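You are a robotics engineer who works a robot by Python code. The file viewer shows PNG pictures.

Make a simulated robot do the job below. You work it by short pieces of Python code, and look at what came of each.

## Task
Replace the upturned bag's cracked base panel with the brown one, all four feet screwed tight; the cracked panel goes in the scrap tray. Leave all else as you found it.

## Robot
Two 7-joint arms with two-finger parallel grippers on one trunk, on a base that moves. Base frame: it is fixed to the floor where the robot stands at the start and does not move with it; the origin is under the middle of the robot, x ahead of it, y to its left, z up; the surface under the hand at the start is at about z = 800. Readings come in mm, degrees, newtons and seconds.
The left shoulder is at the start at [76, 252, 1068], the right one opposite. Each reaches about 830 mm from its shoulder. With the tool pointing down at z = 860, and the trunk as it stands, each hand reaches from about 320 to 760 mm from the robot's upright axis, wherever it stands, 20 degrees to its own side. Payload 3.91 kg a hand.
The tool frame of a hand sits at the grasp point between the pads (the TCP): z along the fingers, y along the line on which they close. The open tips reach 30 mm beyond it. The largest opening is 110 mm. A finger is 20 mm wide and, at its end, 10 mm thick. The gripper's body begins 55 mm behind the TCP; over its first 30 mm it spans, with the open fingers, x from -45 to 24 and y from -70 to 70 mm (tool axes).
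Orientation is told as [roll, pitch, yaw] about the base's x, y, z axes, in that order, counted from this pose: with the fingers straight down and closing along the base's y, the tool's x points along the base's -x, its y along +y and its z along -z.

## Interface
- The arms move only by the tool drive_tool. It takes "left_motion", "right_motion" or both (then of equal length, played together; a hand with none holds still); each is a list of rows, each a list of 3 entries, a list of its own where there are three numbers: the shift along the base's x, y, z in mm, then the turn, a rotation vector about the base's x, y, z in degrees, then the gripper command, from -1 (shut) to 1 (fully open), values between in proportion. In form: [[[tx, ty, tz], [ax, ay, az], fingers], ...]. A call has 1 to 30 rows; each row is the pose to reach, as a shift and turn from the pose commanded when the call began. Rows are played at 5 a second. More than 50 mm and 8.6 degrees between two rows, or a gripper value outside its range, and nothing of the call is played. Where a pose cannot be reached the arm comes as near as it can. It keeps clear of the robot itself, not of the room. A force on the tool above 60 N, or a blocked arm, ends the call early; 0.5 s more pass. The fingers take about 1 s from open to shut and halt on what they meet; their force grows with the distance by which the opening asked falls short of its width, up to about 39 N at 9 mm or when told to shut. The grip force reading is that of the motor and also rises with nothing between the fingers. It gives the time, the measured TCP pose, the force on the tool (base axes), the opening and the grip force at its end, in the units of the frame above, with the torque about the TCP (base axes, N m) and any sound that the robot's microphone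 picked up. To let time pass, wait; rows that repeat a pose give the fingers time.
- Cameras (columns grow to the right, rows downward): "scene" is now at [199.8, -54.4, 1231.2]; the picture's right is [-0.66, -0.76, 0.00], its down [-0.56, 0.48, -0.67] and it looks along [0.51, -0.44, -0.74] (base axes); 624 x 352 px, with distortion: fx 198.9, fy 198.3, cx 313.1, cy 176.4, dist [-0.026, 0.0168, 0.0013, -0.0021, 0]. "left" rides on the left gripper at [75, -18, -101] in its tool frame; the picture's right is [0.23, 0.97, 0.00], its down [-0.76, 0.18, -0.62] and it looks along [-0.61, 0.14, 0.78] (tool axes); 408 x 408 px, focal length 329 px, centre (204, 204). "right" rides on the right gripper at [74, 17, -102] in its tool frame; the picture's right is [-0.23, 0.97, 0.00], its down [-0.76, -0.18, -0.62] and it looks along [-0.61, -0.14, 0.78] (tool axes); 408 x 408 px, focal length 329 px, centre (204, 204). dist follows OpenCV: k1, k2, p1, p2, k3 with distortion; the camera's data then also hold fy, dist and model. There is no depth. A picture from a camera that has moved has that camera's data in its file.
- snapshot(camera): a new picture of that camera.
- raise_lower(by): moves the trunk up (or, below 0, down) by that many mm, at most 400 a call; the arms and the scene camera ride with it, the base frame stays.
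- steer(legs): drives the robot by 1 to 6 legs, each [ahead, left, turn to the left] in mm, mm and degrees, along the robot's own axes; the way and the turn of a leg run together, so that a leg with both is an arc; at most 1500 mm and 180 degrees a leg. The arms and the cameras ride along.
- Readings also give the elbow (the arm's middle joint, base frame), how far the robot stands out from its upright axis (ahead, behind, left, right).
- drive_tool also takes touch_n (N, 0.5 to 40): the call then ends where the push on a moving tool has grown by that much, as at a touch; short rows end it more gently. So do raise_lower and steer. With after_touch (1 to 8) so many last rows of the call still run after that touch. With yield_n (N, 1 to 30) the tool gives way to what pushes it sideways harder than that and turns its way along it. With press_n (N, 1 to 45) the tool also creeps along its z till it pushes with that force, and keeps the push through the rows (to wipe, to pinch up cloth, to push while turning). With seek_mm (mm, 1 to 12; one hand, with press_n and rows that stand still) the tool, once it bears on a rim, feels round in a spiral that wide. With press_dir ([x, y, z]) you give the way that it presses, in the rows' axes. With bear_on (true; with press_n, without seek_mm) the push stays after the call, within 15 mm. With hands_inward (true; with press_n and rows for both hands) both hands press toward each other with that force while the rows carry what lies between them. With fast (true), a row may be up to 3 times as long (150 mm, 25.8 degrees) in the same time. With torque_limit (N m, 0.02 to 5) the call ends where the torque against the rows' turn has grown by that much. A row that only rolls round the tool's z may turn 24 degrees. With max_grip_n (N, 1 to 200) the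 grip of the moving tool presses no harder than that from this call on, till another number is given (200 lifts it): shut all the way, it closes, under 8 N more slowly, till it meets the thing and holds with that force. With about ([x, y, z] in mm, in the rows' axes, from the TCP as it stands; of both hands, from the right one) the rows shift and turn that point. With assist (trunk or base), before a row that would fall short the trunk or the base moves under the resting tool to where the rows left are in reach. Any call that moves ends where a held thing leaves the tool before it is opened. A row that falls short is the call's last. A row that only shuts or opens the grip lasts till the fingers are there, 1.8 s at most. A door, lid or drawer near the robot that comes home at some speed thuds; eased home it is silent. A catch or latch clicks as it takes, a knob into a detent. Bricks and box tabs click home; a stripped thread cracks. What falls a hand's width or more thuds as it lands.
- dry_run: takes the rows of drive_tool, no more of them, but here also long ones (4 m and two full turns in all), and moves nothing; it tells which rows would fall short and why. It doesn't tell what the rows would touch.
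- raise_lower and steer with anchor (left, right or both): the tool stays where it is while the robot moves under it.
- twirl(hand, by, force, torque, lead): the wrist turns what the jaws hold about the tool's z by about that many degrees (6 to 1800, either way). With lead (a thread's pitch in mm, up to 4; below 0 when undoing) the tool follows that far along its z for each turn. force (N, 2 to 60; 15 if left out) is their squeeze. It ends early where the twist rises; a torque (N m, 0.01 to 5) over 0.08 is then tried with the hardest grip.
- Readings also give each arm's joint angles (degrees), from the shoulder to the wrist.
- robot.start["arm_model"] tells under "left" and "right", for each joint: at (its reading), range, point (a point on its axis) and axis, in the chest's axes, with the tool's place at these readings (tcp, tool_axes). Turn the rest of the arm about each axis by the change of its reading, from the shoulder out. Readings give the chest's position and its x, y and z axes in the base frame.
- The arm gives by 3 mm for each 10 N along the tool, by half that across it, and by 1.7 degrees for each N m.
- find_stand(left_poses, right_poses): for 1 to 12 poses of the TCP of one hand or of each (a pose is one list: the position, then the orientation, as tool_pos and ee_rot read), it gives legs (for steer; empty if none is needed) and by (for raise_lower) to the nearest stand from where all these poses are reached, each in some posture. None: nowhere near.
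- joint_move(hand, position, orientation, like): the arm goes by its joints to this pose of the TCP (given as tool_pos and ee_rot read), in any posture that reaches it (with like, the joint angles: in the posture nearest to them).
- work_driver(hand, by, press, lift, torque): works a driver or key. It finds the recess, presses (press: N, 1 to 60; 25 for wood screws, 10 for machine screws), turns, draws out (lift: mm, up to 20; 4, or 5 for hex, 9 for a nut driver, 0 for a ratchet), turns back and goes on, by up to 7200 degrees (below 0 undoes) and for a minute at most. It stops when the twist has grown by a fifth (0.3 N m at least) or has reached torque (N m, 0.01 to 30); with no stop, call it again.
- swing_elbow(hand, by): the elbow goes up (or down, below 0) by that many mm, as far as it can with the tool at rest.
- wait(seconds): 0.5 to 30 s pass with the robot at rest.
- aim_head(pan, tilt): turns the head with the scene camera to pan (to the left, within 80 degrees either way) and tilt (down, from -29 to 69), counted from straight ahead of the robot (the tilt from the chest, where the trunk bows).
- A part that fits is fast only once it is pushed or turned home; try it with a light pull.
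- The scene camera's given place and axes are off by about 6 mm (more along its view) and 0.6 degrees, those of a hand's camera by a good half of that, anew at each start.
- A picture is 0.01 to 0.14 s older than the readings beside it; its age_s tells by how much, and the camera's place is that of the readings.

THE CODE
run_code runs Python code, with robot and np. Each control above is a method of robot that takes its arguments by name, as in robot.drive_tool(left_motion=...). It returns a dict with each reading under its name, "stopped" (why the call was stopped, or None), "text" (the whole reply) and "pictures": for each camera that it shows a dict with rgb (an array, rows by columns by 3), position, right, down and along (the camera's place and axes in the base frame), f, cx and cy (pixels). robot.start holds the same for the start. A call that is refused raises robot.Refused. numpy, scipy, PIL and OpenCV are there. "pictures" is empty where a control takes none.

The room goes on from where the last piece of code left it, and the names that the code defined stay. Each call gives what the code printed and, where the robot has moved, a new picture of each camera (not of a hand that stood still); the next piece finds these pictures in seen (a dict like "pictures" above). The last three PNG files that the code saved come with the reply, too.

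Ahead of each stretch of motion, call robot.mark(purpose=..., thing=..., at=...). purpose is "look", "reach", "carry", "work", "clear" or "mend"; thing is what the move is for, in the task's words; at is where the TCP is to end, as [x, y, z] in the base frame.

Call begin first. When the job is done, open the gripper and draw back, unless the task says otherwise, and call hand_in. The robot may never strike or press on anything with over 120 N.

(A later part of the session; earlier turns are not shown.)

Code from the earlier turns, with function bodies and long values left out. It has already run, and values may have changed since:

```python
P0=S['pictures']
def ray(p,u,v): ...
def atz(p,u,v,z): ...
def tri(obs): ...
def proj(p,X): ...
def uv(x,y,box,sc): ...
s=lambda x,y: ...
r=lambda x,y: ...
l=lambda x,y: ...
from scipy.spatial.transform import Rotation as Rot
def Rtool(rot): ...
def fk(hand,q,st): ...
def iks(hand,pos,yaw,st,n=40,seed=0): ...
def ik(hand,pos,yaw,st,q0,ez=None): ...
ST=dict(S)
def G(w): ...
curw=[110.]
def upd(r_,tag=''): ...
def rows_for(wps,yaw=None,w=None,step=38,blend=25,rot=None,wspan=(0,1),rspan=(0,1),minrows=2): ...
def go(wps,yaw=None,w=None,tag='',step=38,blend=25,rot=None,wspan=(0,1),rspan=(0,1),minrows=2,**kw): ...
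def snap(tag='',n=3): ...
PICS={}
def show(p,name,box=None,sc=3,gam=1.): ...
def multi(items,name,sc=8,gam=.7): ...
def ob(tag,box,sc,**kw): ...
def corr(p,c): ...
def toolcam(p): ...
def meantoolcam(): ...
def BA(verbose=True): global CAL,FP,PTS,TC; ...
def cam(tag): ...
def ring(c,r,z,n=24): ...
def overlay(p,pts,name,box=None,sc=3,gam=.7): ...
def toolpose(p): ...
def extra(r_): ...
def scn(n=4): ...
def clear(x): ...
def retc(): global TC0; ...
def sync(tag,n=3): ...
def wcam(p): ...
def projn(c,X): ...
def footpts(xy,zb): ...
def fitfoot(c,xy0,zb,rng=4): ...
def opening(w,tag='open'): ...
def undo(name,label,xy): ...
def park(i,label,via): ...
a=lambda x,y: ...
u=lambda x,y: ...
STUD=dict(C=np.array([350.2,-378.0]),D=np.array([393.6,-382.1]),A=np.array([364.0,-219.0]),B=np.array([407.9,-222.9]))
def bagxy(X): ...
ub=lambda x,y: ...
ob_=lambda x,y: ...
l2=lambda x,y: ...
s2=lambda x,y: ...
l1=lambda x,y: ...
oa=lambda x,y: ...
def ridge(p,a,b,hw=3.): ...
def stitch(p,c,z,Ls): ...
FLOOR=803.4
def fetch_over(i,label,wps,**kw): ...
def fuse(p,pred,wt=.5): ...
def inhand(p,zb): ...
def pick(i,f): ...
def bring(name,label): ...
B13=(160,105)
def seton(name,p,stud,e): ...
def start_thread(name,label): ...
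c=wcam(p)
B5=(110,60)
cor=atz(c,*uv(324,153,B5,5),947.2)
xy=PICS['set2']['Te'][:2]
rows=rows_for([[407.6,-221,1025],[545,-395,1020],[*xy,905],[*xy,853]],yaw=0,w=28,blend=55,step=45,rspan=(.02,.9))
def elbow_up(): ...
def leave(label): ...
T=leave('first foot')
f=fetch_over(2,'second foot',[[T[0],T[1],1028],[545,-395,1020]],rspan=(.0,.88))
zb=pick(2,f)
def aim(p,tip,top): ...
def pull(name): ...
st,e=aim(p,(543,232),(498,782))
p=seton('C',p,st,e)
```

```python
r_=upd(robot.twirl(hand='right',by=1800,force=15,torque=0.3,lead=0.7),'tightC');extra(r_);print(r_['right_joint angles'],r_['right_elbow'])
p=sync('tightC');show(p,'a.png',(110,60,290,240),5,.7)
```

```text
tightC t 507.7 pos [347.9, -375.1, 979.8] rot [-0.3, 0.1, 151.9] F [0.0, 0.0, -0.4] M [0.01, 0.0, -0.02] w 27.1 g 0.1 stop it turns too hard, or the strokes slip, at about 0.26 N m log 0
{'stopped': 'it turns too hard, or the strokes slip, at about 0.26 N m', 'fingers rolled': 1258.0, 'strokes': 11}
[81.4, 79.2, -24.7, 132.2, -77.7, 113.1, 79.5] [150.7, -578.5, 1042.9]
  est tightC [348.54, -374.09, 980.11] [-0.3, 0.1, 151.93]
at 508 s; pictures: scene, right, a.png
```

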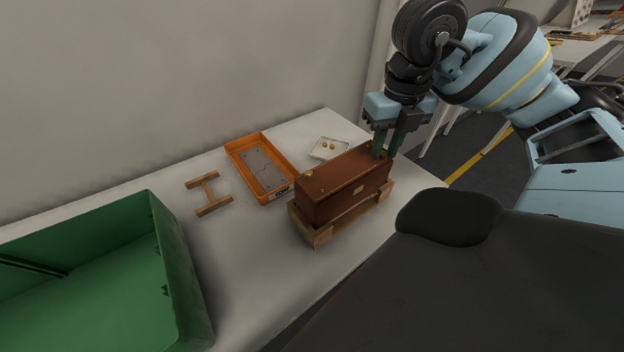

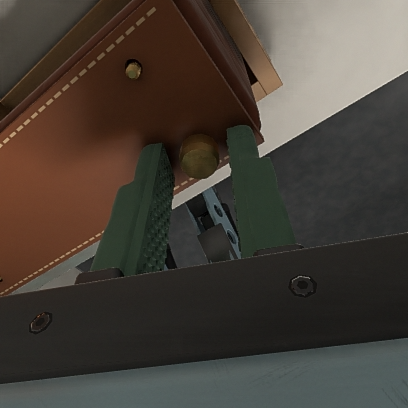

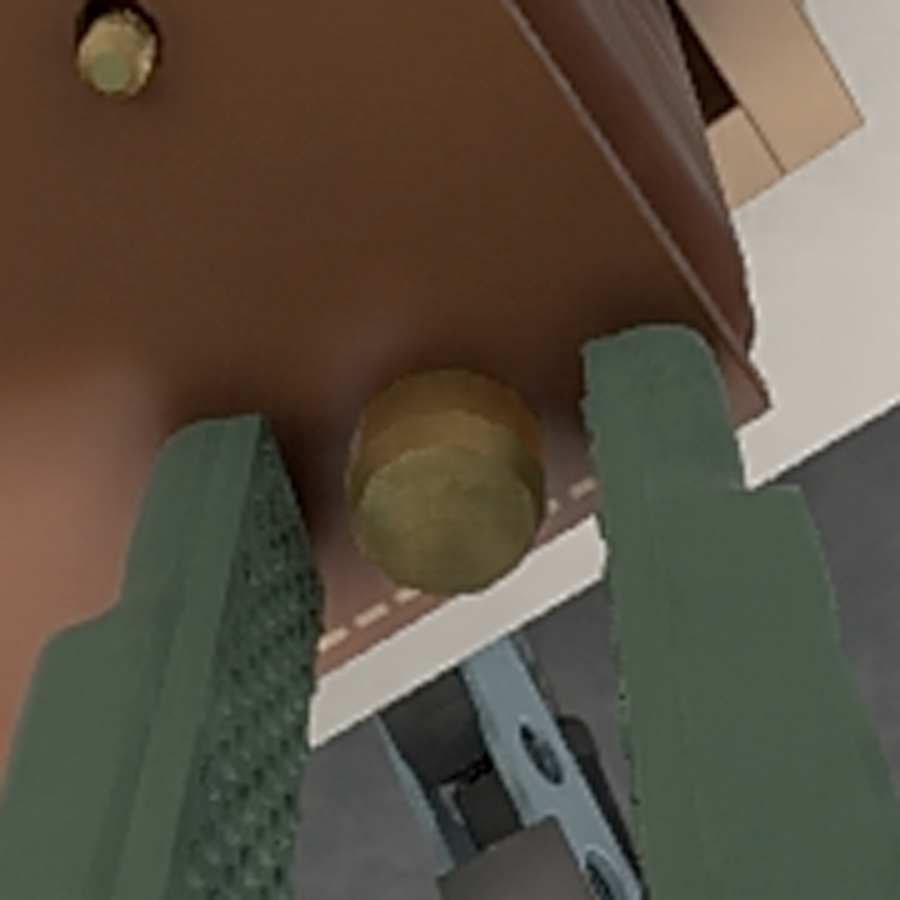

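```python
c=wcam(p);sD=atz(c,*uv(112,70,B5,5),952.1);cor=atz(c,*uv(766,409,B5,5),947.2);print('stud D',sD)
for z in(958.2,959.2,960.2): X=atz(c,*uv(446,520,B5,5),z);print(z,X,np.linalg.norm((X-sD)[:2]),bagxy(X)-bagxy(cor))
X=atz(c,*uv(446,520,B5,5),958.2);assert abs(np.linalg.norm((X-sD)[:2])-44)<.8
def fetch_over(i,label,wps,unwrap=False,**kw):
    xy=PICS['set%d'%i]['Te'][:2]
    robot.mark(purpose='reach',thing=label+' in the dish',at=[*map(float,xy),834.7])
    r0=np.array(ST['right_ee_rot'],float)
    if r0[2]>60: r0[2]-=360
    n=int(min(30,max(15,np.ceil(abs(r0[2])/8.2)+3)))
    rows=rows_for(wps+[[*xy,905],[*xy,853]],w=28,blend=55,step=45,minrows=n);n=len(rows)
    wts=np.r_[.5,np.ones(n-4),.7,.3,0];fr=np.cumsum(wts)/wts.sum();prev=np.zeros(3)
    for r,f_ in zip(rows,fr):
        v=Rot.from_matrix(Rtool(r0*(1-f_))@Rtool(r0).T).as_rotvec(degrees=True);a=np.linalg.norm(v)
        if a>1 and v[2]<0 and r0[2]<0: v=v/a*(a-360)
        r[1]=v.tolist()
    dr=robot.dry_run(right_motion=rows)['text'];print(dr,len(rows));assert 'every row' in dr
    r_=upd(robot.drive_tool(right_motion=rows),'overF%d'%i);curw[0]=28;print(r_['right_joint angles'],r_['right_elbow'])
    p=sync('overF%d'%i);c=wcam(p);f=fitfoot(c,xy,FLOOR);print(f,xy)
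    overlay(c,footpts(f,FLOOR),'b.png',(110,60,290,240),3,.8);return f
STUD['A']=np.array([363.,-218.]);STUD['D']=np.array([391.5,-380.])
T=leave('second foot')
f=fetch_over(1,'third foot',[[T[0]+10,T[1],1025],[545,-440,1020]])
zb=pick(1,f)
p,e=bring('A','third foot')
show(p,'a.png',(160,105,240,190),13,.7)
```

```text
stud D [ 392.27 -378.78  952.1 ]
958.2 [ 348.64 -373.95  958.2 ] 43.89228735822313 [12.88 26.01]
959.2 [ 349.09 -374.38  959.2 ] 43.40281395459258 [13.36 25.63]
960.2 [ 349.54 -374.8   960.2 ] 42.916625532025215 [13.85 25.25]
up t 508.6 pos [348.0, -375.7, 1002.9] rot [-0.3, 0.1, 151.9] F [-0.1, 0.4, 0.0] M [0.0, -0.01, 0.01] w 27.1 g 0.1 stop None log 0
elbow t 511.3 pos [347.9, -375.7, 1002.9] rot [-0.3, 0.1, 152.0] F [-0.1, -0.1, -0.2] M [0.0, 0.02, 0.01] w 27.1 g 0.0 stop None log 0
[168.0, 83.3, -113.2, 130.6, -71.0, 103.5, 76.6] [130.5, -578.0, 1110.8]
  est tmp [348.48, -374.96, 1002.71] [-0.32, 0.08, 151.96]
every row is in reach 29
overF1 t 517.4 pos [559.3, -446.8, 853.0] rot [-0.1, 0.1, 0.0] F [-0.2, -0.1, 0.2] M [0.01, -0.02, 0.03] w 27.1 g 0.1 stop None log 0
[125.9, 60.9, -100.8, 82.3, -87.1, 83.3, -158.9] [262.3, -527.5, 1078.5]
  est overF1 [559.42, -447.53, 852.93] [-0.1, 0.1, 0.02]
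[ 560.   -446.86] [ 559.31 -446.8 ]
atF1 t 518.7 pos [560.0, -444.9, 835.3] rot [0.3, -0.2, -0.2] F [-0.2, 0.3, 1.7] M [-0.03, 0.01, 0.01] w 27.1 g 0.0 stop None log 0
  est atF1 [559.68, -446.03, 834.88] [0.27, -0.21, -0.15]
foot from tool [ 0.01 -0.58] 31.389999999999986
gripF t 519.5 pos [560.1, -445.1, 835.4] rot [0.2, -0.2, -0.2] F [0.0, 0.1, -0.7] M [-0.04, 0.02, -0.01] w 16.5 g 18.9 stop None log 0
  est gripF1 [559.78, -446.24, 834.94] [0.22, -0.21, -0.15]
in hand [-0.15 -0.25]
every row is in reach 16
hovA t 523.2 pos [362.9, -218.0, 1007.0] rot [0.0, -0.1, -0.1] F [0.4, 0.1, -1.2] M [-0.02, 0.0, 0.02] w 16.5 g 19.4 stop None log 0
[148.2, 55.4, -92.8, 132.1, -66.3, 94.1, -102.8] [268.8, -508.7, 1164.7]
  est hovA [362.57, -217.62, 1006.63] [-0.1, -0.06, -0.06]
in hand [-1.35 -0.49]
at 523 s; pictures: scene, right, b.png, a.png
```

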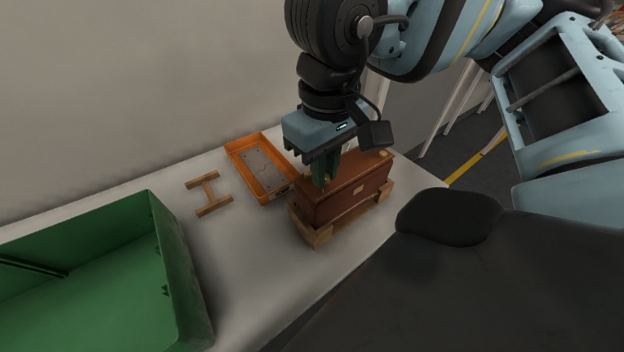

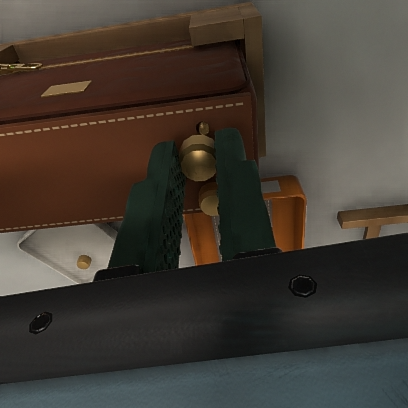

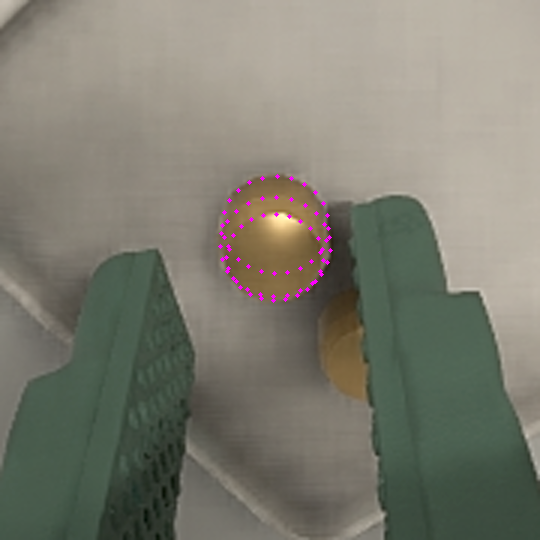

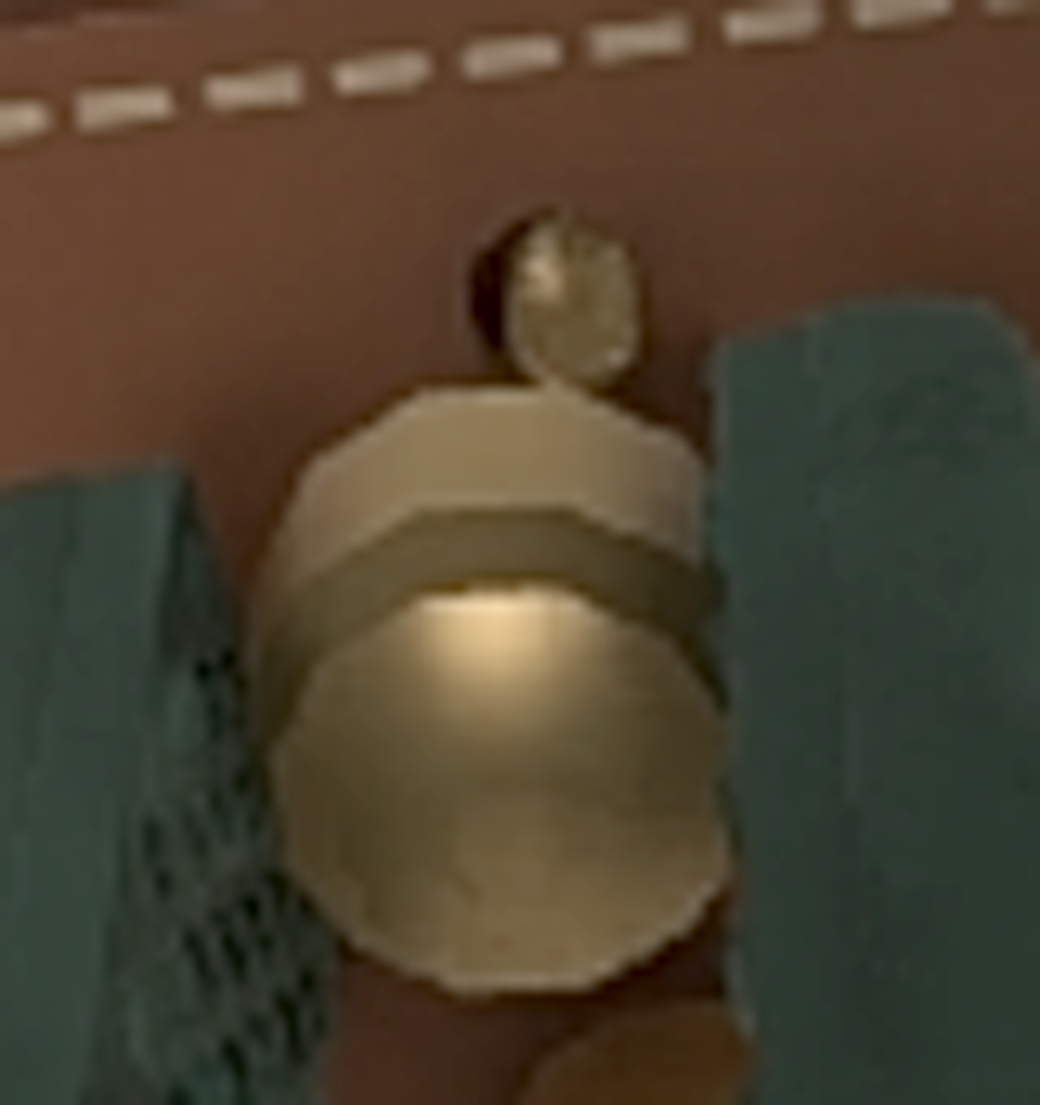

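```python
def fit_on(name,label,p,tip,top):
    st,e=aim(p,tip,top)
    p=seton(name,p,st,e);print('foot bottom',p['Te'][2]-zb)
    if p['Te'][2]-zb<951.0:
        r_=start_thread(name,label)
        if not r_['stopped'] and pull(name)<-1.4:
            r_=upd(robot.twirl(hand='right',by=1800,force=15,torque=0.3,lead=0.7),'tight'+name);extra(r_);print(r_['right_joint angles'],r_['right_elbow'])
            p=sync('tight'+name)
    show(p,'a.png',(110,60,290,240),5,.7);return p
p=fit_on('A','third foot',p,(572,335),(502,792))
```

```text
stud [ 363.8  -216.12  952.1 ] foot in tool [ 0.05 -0.3  20.39]
shift [1.08 2.01]
onA t 526.2 pos [364.6, -216.6, 980.9] rot [0.0, -0.1, -0.1] F [-0.1, -0.8, 0.0] M [0.02, -0.03, 0.01] w 16.5 g 18.7 stop stopped in row 13 (right hand): the force on the tool changed by as much as was asked; the commanded pose now lies on the row's line, as far along as the tool got log 0
  est onA [364.65, -216.5, 981.58] [-0.04, -0.08, -0.04]
foot bottom 950.19
startA t 529.2 pos [364.2, -216.9, 980.4] rot [0.0, 0.1, 180.0] F [1.4, -0.5, 2.5] M [0.0, -0.02, -0.01] w 16.5 g 19.3 stop None log 0
{'stopped': None, "right joints allow a turn about the tool's z of": [100.0, -250.0]}
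  est startA [364.21, -215.56, 980.29] [0.06, 0.11, 179.98]
pull t 529.8 pos [364.2, -217.0, 980.9] rot [-0.2, 0.0, -179.7] F [-0.1, -0.2, -3.2] M [0.11, 0.03, -0.01] w 15.9 g 39.1 stop None log 0
[0.31, -0.52, -2.88]
  est pullA [364.44, -216.43, 981.11] [-0.14, 0.03, -179.66]
tightA t 590.4 pos [363.8, -216.9, 979.5] rot [-0.2, 0.1, 149.8] F [-0.1, 0.1, -0.1] M [0.02, -0.02, -0.05] w 26.9 g 0.0 stop it turns too hard, or the strokes slip, at about 0.29 N m log 0
{'stopped': 'it turns too hard, or the strokes slip, at about 0.29 N m', 'fingers rolled': 1264.0, 'strokes': 10}
[110.8, 50.5, -55.8, 134.0, -76.8, 113.0, 114.3] [305.3, -492.7, 1045.0]
  est tightA [364.17, -215.99, 979.87] [-0.19, 0.16, 149.78]
at 590 s; pictures: scene, right, a.png
```

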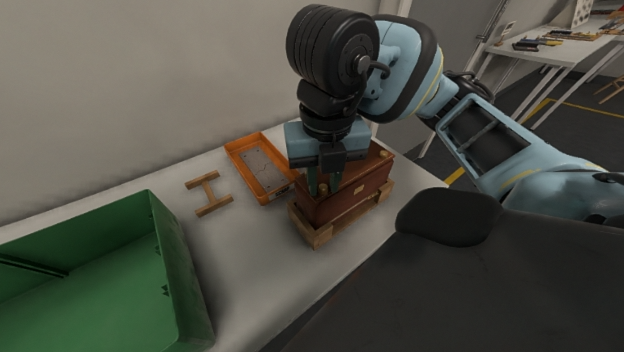

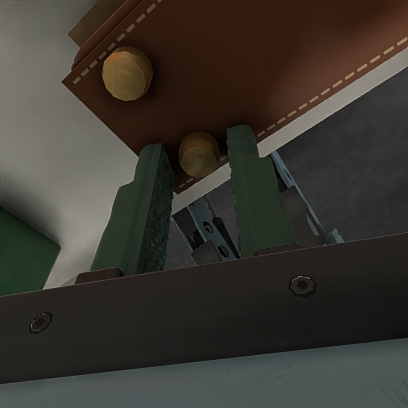

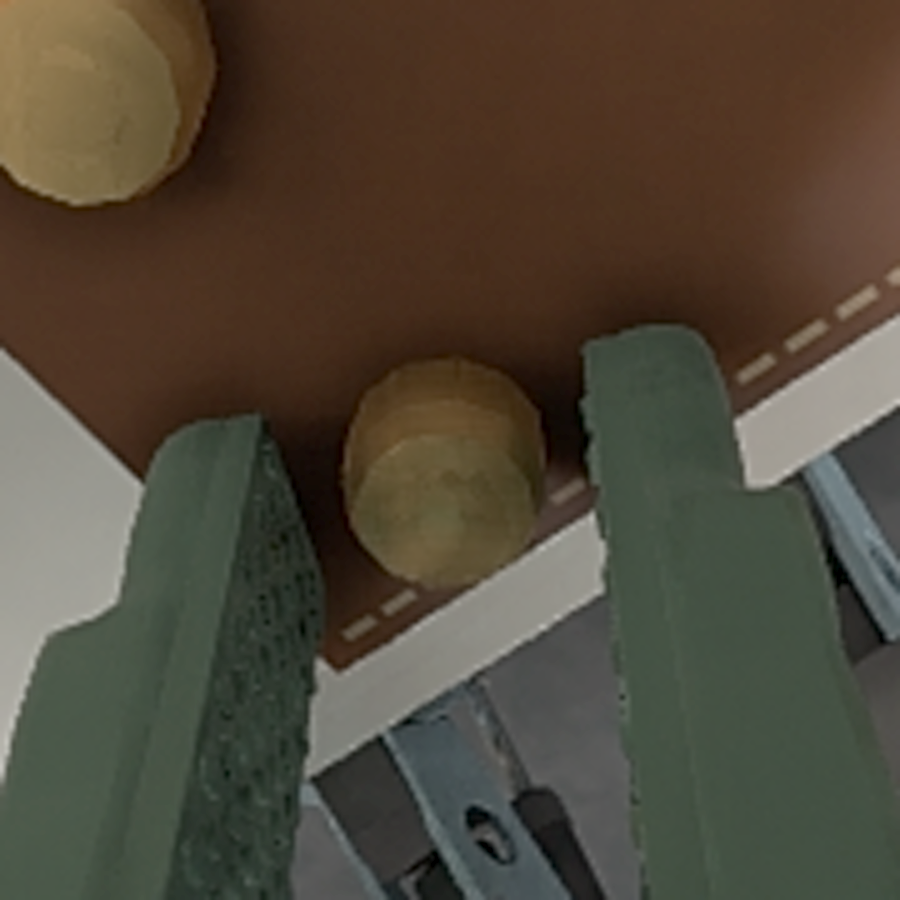

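```python
c=wcam(p);cor=atz(c,*uv(338,674,B5,5),947.2)
for z in(958.2,959.2,960.2): X=atz(c,*uv(444,510,B5,5),z);print(z,X,bagxy(X)-bagxy(cor))
T=leave('third foot')
f=fetch_over(0,'fourth foot',[[T[0]+5,T[1]-5,1028],[565,-420,1020]])
zb=pick(0,f)
p,e=bring('D','fourth foot')
show(p,'a.png',(160,105,240,190),13,.7);show(p,'c.png',(100,0,240,80),8,.7)
```

```text
958.2 [ 365.22 -216.58  958.2 ] [ 13.4  -24.87]
959.2 [ 365.64 -217.01  959.2 ] [ 13.86 -25.27]
960.2 [ 366.07 -217.45  960.2 ] [ 14.32 -25.66]
up t 591.3 pos [364.1, -217.5, 1003.5] rot [-0.2, 0.1, 149.8] F [-0.8, 0.0, -0.1] M [0.02, -0.01, 0.03] w 26.9 g 0.0 stop None log 0
elbow t 592.4 pos [364.1, -217.3, 1003.6] rot [-0.2, 0.1, 149.8] F [0.3, 0.0, -0.3] M [0.01, 0.0, 0.01] w 26.9 g 0.1 stop None log 0
[138.5, 55.3, -82.4, 132.3, -68.6, 98.9, 109.5] [281.6, -510.7, 1131.9]
  est tmp [364.77, -216.17, 1003.93] [-0.17, 0.11, 149.85]
every row is in reach 29
overF0 t 598.5 pos [580.6, -437.1, 853.3] rot [-0.1, 0.2, -0.2] F [0.4, -0.4, 0.6] M [0.01, -0.02, -0.01] w 26.9 g 0.0 stop None log 0
[115.8, 56.7, -85.8, 76.7, -93.0, 88.6, -159.8] [283.7, -513.6, 1052.6]
  est overF0 [580.41, -438.06, 852.96] [-0.05, 0.15, -0.24]
[ 582.57 -435.62] [ 581.88 -436.5 ]
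atF0 t 599.5 pos [582.2, -435.2, 835.0] rot [0.0, 0.0, 0.2] F [-0.6, 0.2, 0.7] M [0.0, 0.03, 0.03] w 26.9 g 0.0 stop None log 0
  est atF0 [582.47, -435.6, 834.07] [0.02, 0.08, 0.18]
foot from tool [0.03 0.47] 30.985000000000014
gripF t 600.5 pos [582.3, -435.1, 835.2] rot [0.0, 0.0, 0.2] F [-0.2, 0.5, 0.3] M [-0.01, -0.02, 0.0] w 16.9 g 18.5 stop None log 0
  est gripF0 [582.54, -435.49, 834.23] [0.02, 0.07, 0.18]
in hand [-0.09 -0.32]
every row is in reach 13
hovD t 603.5 pos [392.1, -378.9, 1007.5] rot [0.0, -0.1, 0.3] F [-0.3, 0.5, 0.4] M [0.01, -0.01, 0.05] w 16.8 g 18.9 stop None log 0
[129.9, 77.6, -74.5, 121.9, -75.7, 108.7, -133.3] [173.5, -567.7, 1090.4]
  est hovD [392.0, -380.44, 1007.6] [-0.03, -0.06, 0.27]
in hand [ 0.37 -0.35]
at 603 s; pictures: scene, right, b.png, a.png, c.png
```

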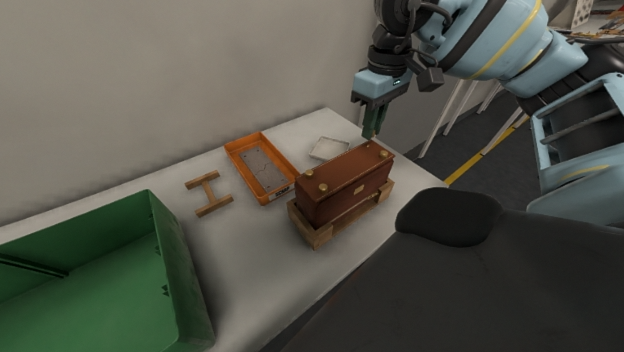

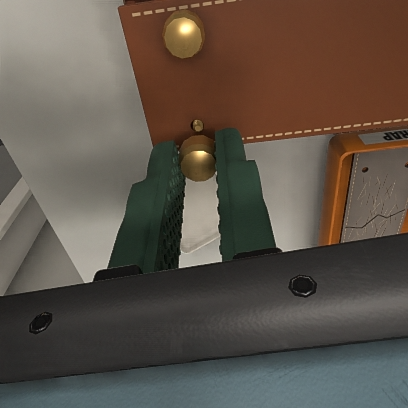

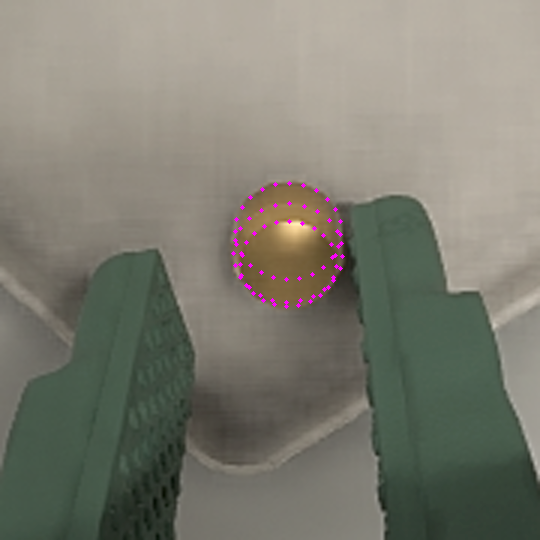

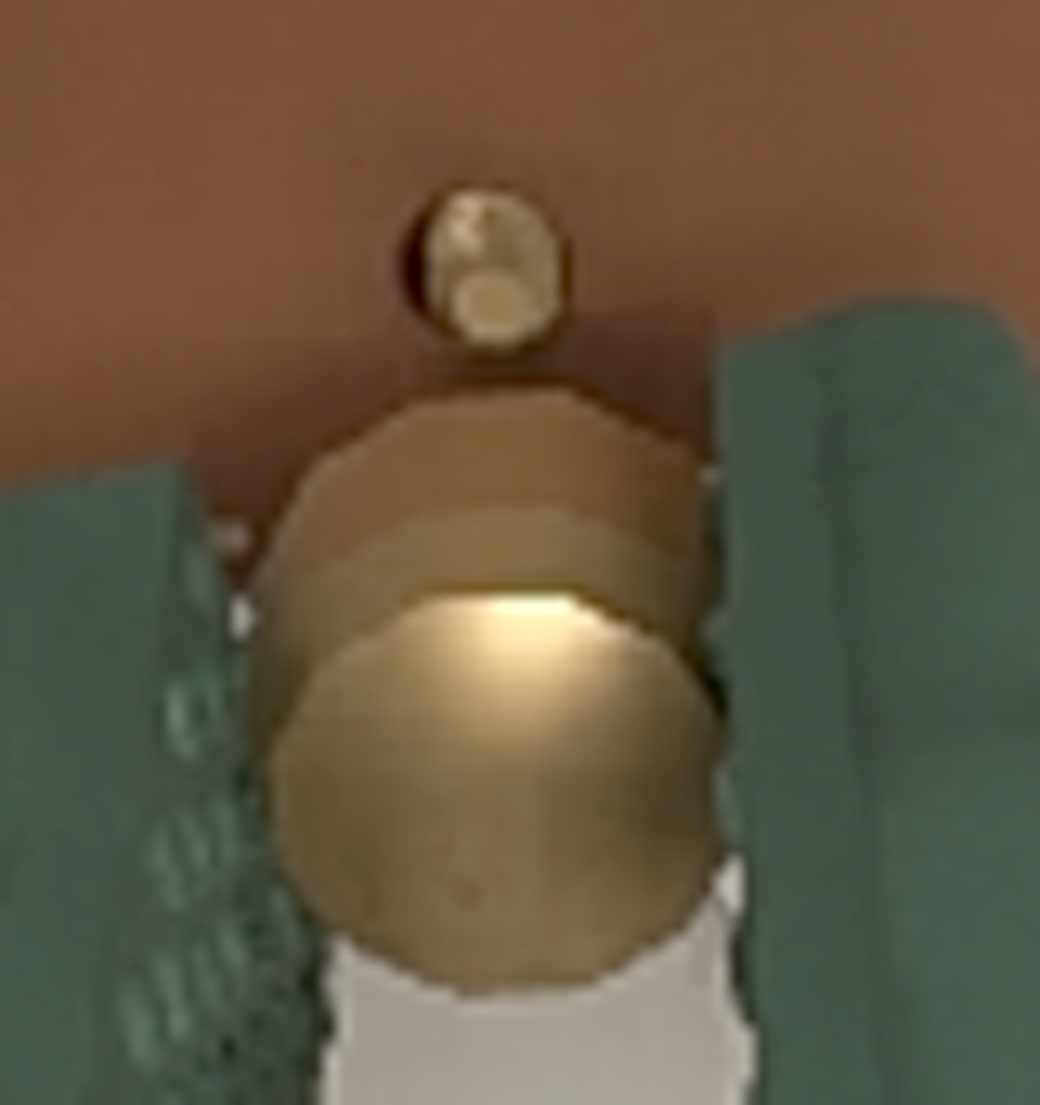

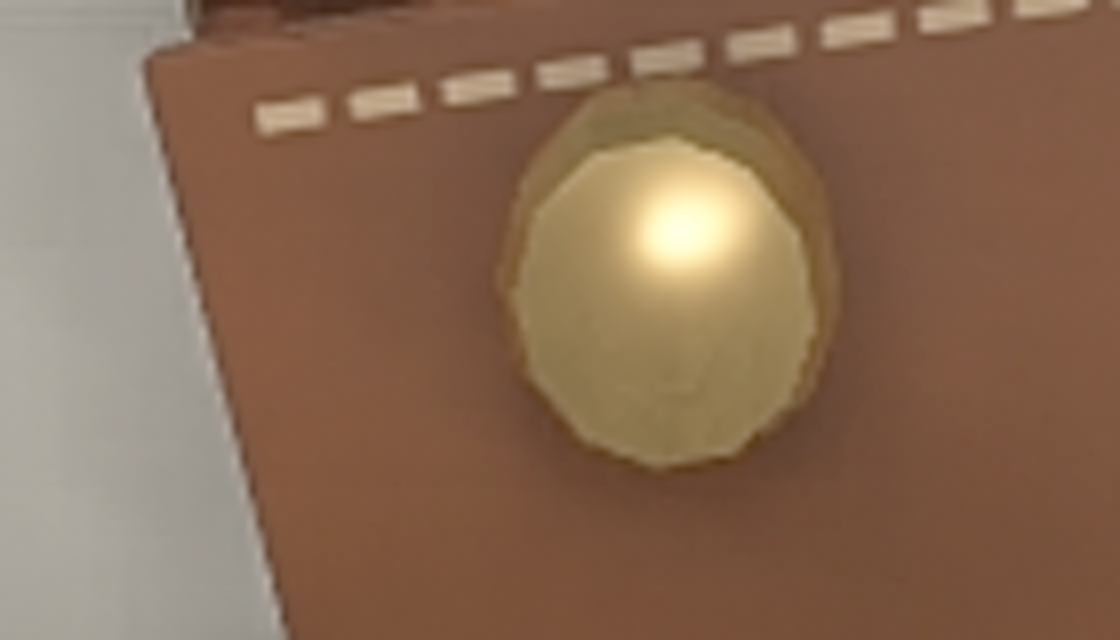

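```python
c=wcam(p);print('C top',atz(c,*uv(665,303,(100,0),8),958.2),bagxy(atz(c,*uv(665,303,(100,0),8),958.2))-bagxy(atz(c,*uv(141,65,(100,0),8),947.2)))
p=fit_on('D','fourth foot',p,(490,305),(500,795))
```

```text
C top [ 347.46 -376.97  958.2 ] [12.9  26.44]
stud [ 391.16 -381.47  952.1 ] foot in tool [ 0.2  -0.33 19.99]
shift [-0.48 -0.86]
onD t 606.4 pos [391.8, -381.2, 980.1] rot [0.0, -0.1, 0.3] F [0.6, -0.1, 0.9] M [0.04, 0.0, -0.02] w 16.8 g 18.6 stop stopped in row 12 (right hand): the force on the tool changed by as much as was asked; the commanded pose now lies on the row's line, as far along as the tool got log 0
  est onD [391.73, -381.53, 980.07] [-0.03, -0.11, 0.23]
foot bottom 949.085
startD t 609.4 pos [391.7, -380.9, 979.6] rot [0.2, -0.2, 179.9] F [-0.5, -0.8, 3.2] M [-0.04, 0.0, 0.01] w 16.8 g 18.9 stop None log 0
{'stopped': None, "right joints allow a turn about the tool's z of": [120.0, -220.0]}
  est startD [392.25, -379.86, 979.63] [0.21, -0.09, 179.87]
pull t 610.1 pos [391.4, -380.7, 979.8] rot [0.3, -0.1, 180.0] F [-0.1, -0.3, -2.3] M [-0.02, -0.03, -0.01] w 16.3 g 39.2 stop None log 0
[0.48, -0.64, -2.08]
  est pullD [391.95, -379.64, 979.78] [0.27, -0.0, 179.98]
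tightD t 679.8 pos [392.1, -382.1, 979.9] rot [-0.1, -0.1, -170.4] F [0.1, -0.4, -1.1] M [-0.01, -0.03, 0.02] w 27.0 g 0.1 stop the twist at the wrist rose to the torque asked for log 0
{'stopped': 'the twist at the wrist rose to the torque asked for', 'fingers rolled': 1390.0, 'strokes': 12}
[89.3, 72.9, -33.7, 123.8, -83.3, 115.9, 38.3] [186.9, -566.3, 1034.0]
  est tightD [392.31, -381.56, 978.81] [-0.08, -0.02, -170.4]
at 680 s; pictures: scene, right, a.png
```

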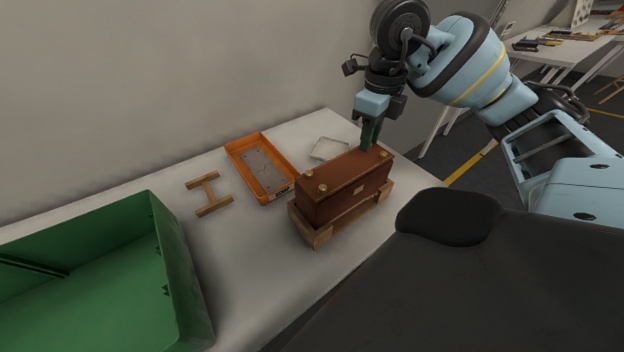

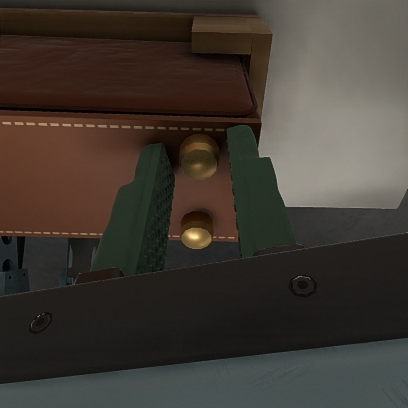

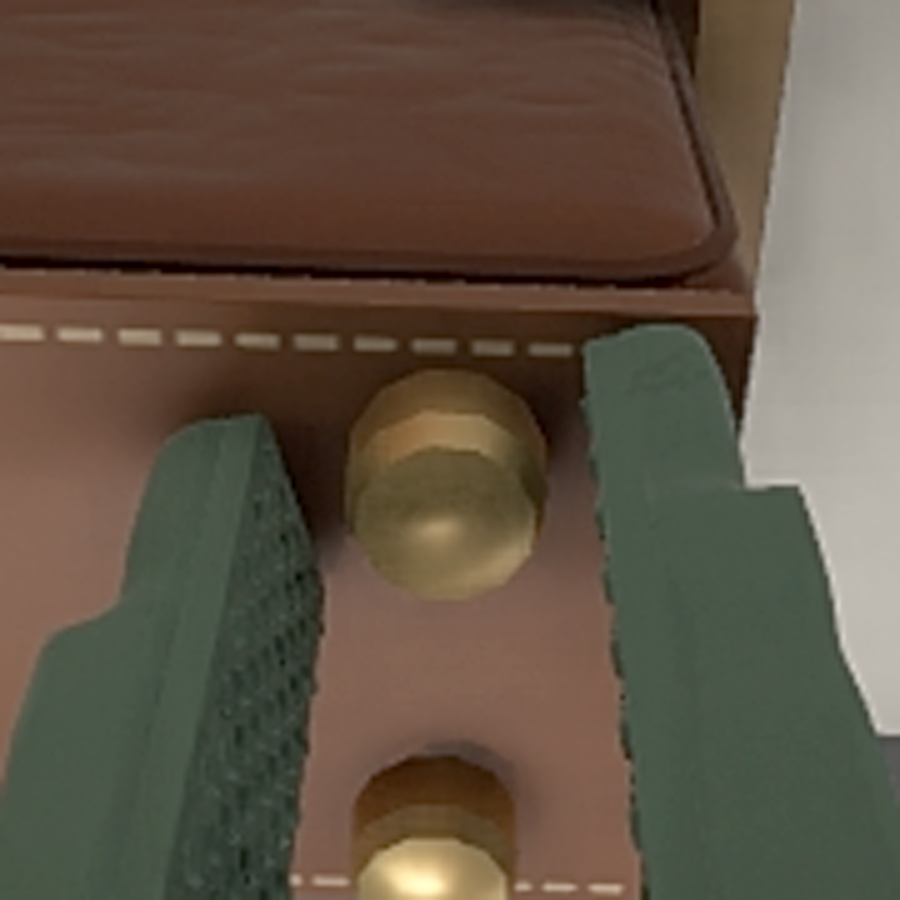

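```python
c=wcam(p);cor=atz(c,*uv(758,314,B5,5),947.2)
for z in(958.2,959.2,960.2): X=atz(c,*uv(446,524,B5,5),z);print(z,X,bagxy(X)-bagxy(cor))
T=ST['right_tool_pos'];curw[0]=27
robot.mark(purpose='clear',thing='the mended bag',at=[375,-400,1085])
rows=rows_for([[T[0],T[1],1030],[375,-400,1085]],w=90,wspan=(.25,1),blend=30,step=38)
dr=robot.dry_run(right_motion=rows)['text'];print(dr)
if 'every row' in dr:
    r_=upd(robot.drive_tool(right_motion=rows),'back');p=sync('end')
    e_=scn();multi([(P0['scene'],(170,115,410,260))],'a.png',5,.75);multi([(e_,(170,115,410,260))],'b.png',5,.75);show(p,'c.png',(0,0,300,200),4,.75)
```

```text
958.2 [ 392.68 -381.53  958.2 ] [-14.91  26.32]
959.2 [ 393.3  -381.59  959.2 ] [-14.29  26.32]
960.2 [ 393.91 -381.65  960.2 ] [-13.67  26.31]
every row is in reach
back t 681.4 pos [374.3, -400.7, 1085.7] rot [-0.1, -0.1, -170.4] F [0.4, -0.1, 0.2] M [-0.02, 0.05, -0.01] w 89.8 g 0.1 stop None log 0
  est end [374.85, -399.33, 1085.52] [-0.07, -0.11, -170.38]
at 681 s; pictures: scene, right, a.png, b.png, c.png
```

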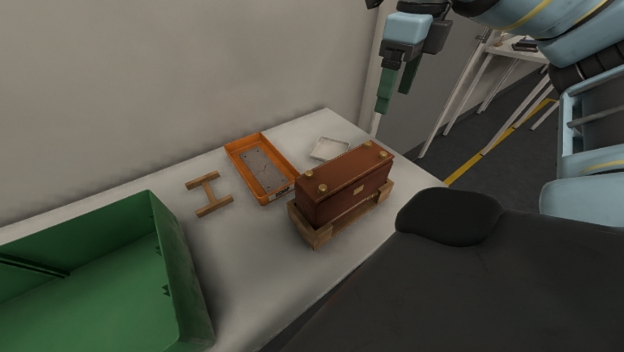

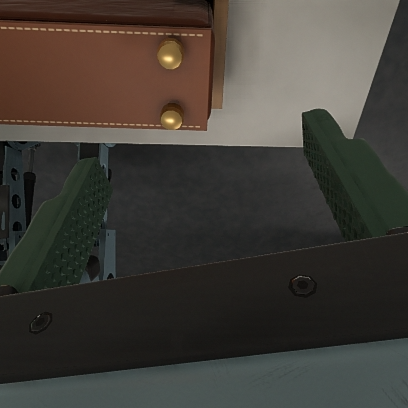

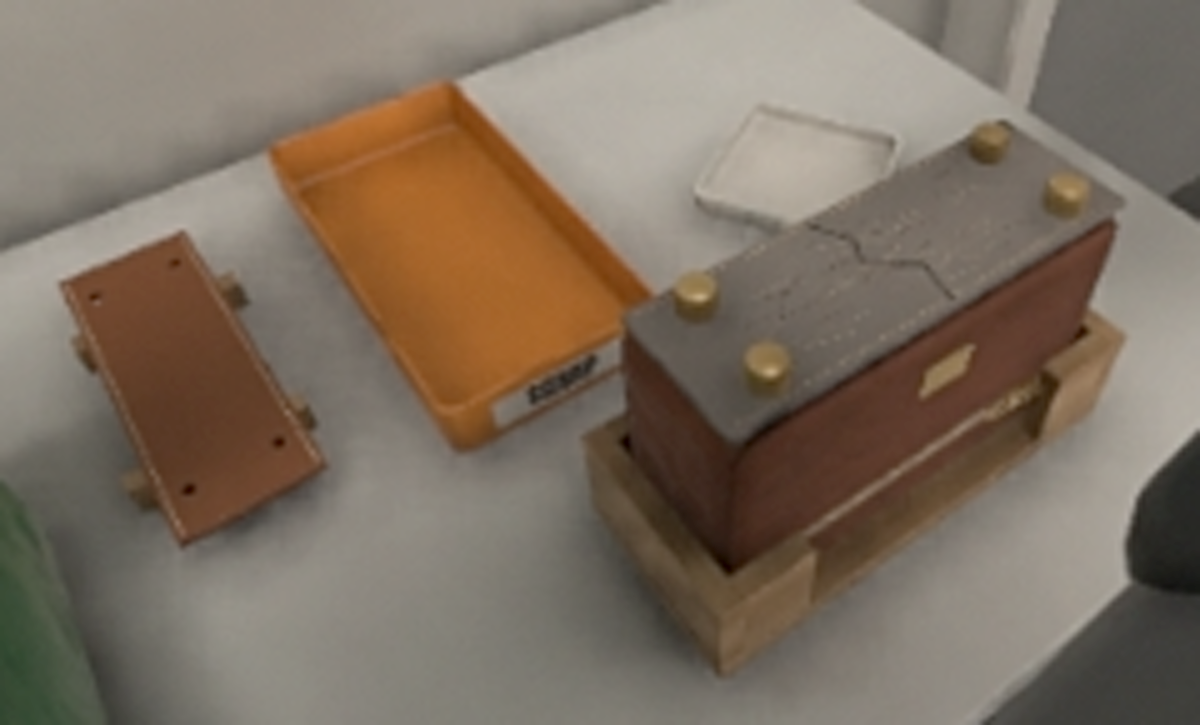

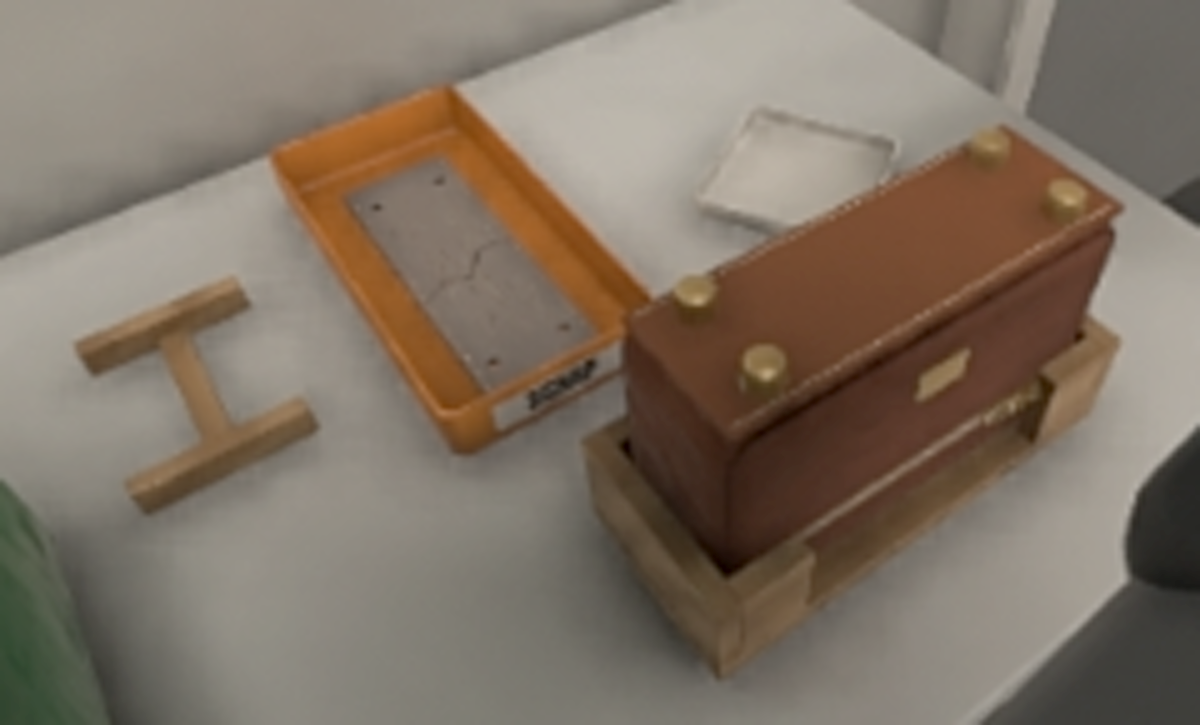

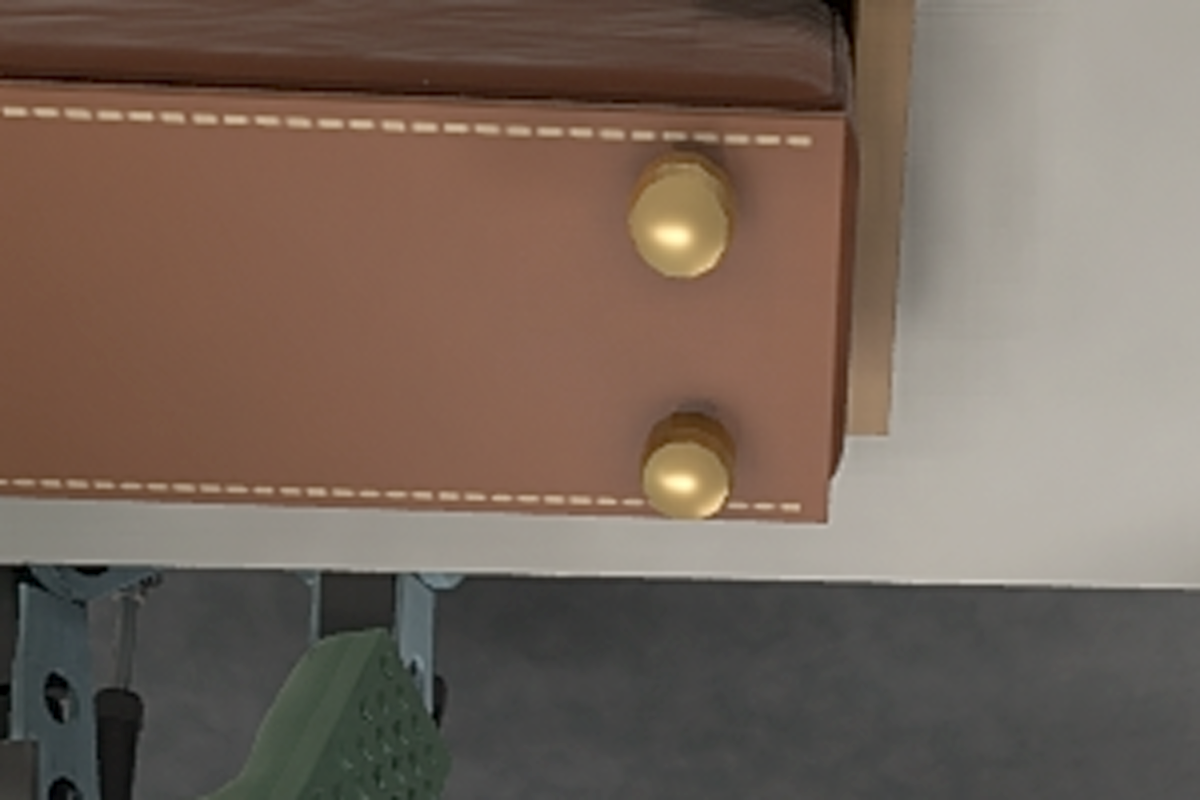

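Request:
hand_in()

```text
Handed in.
```

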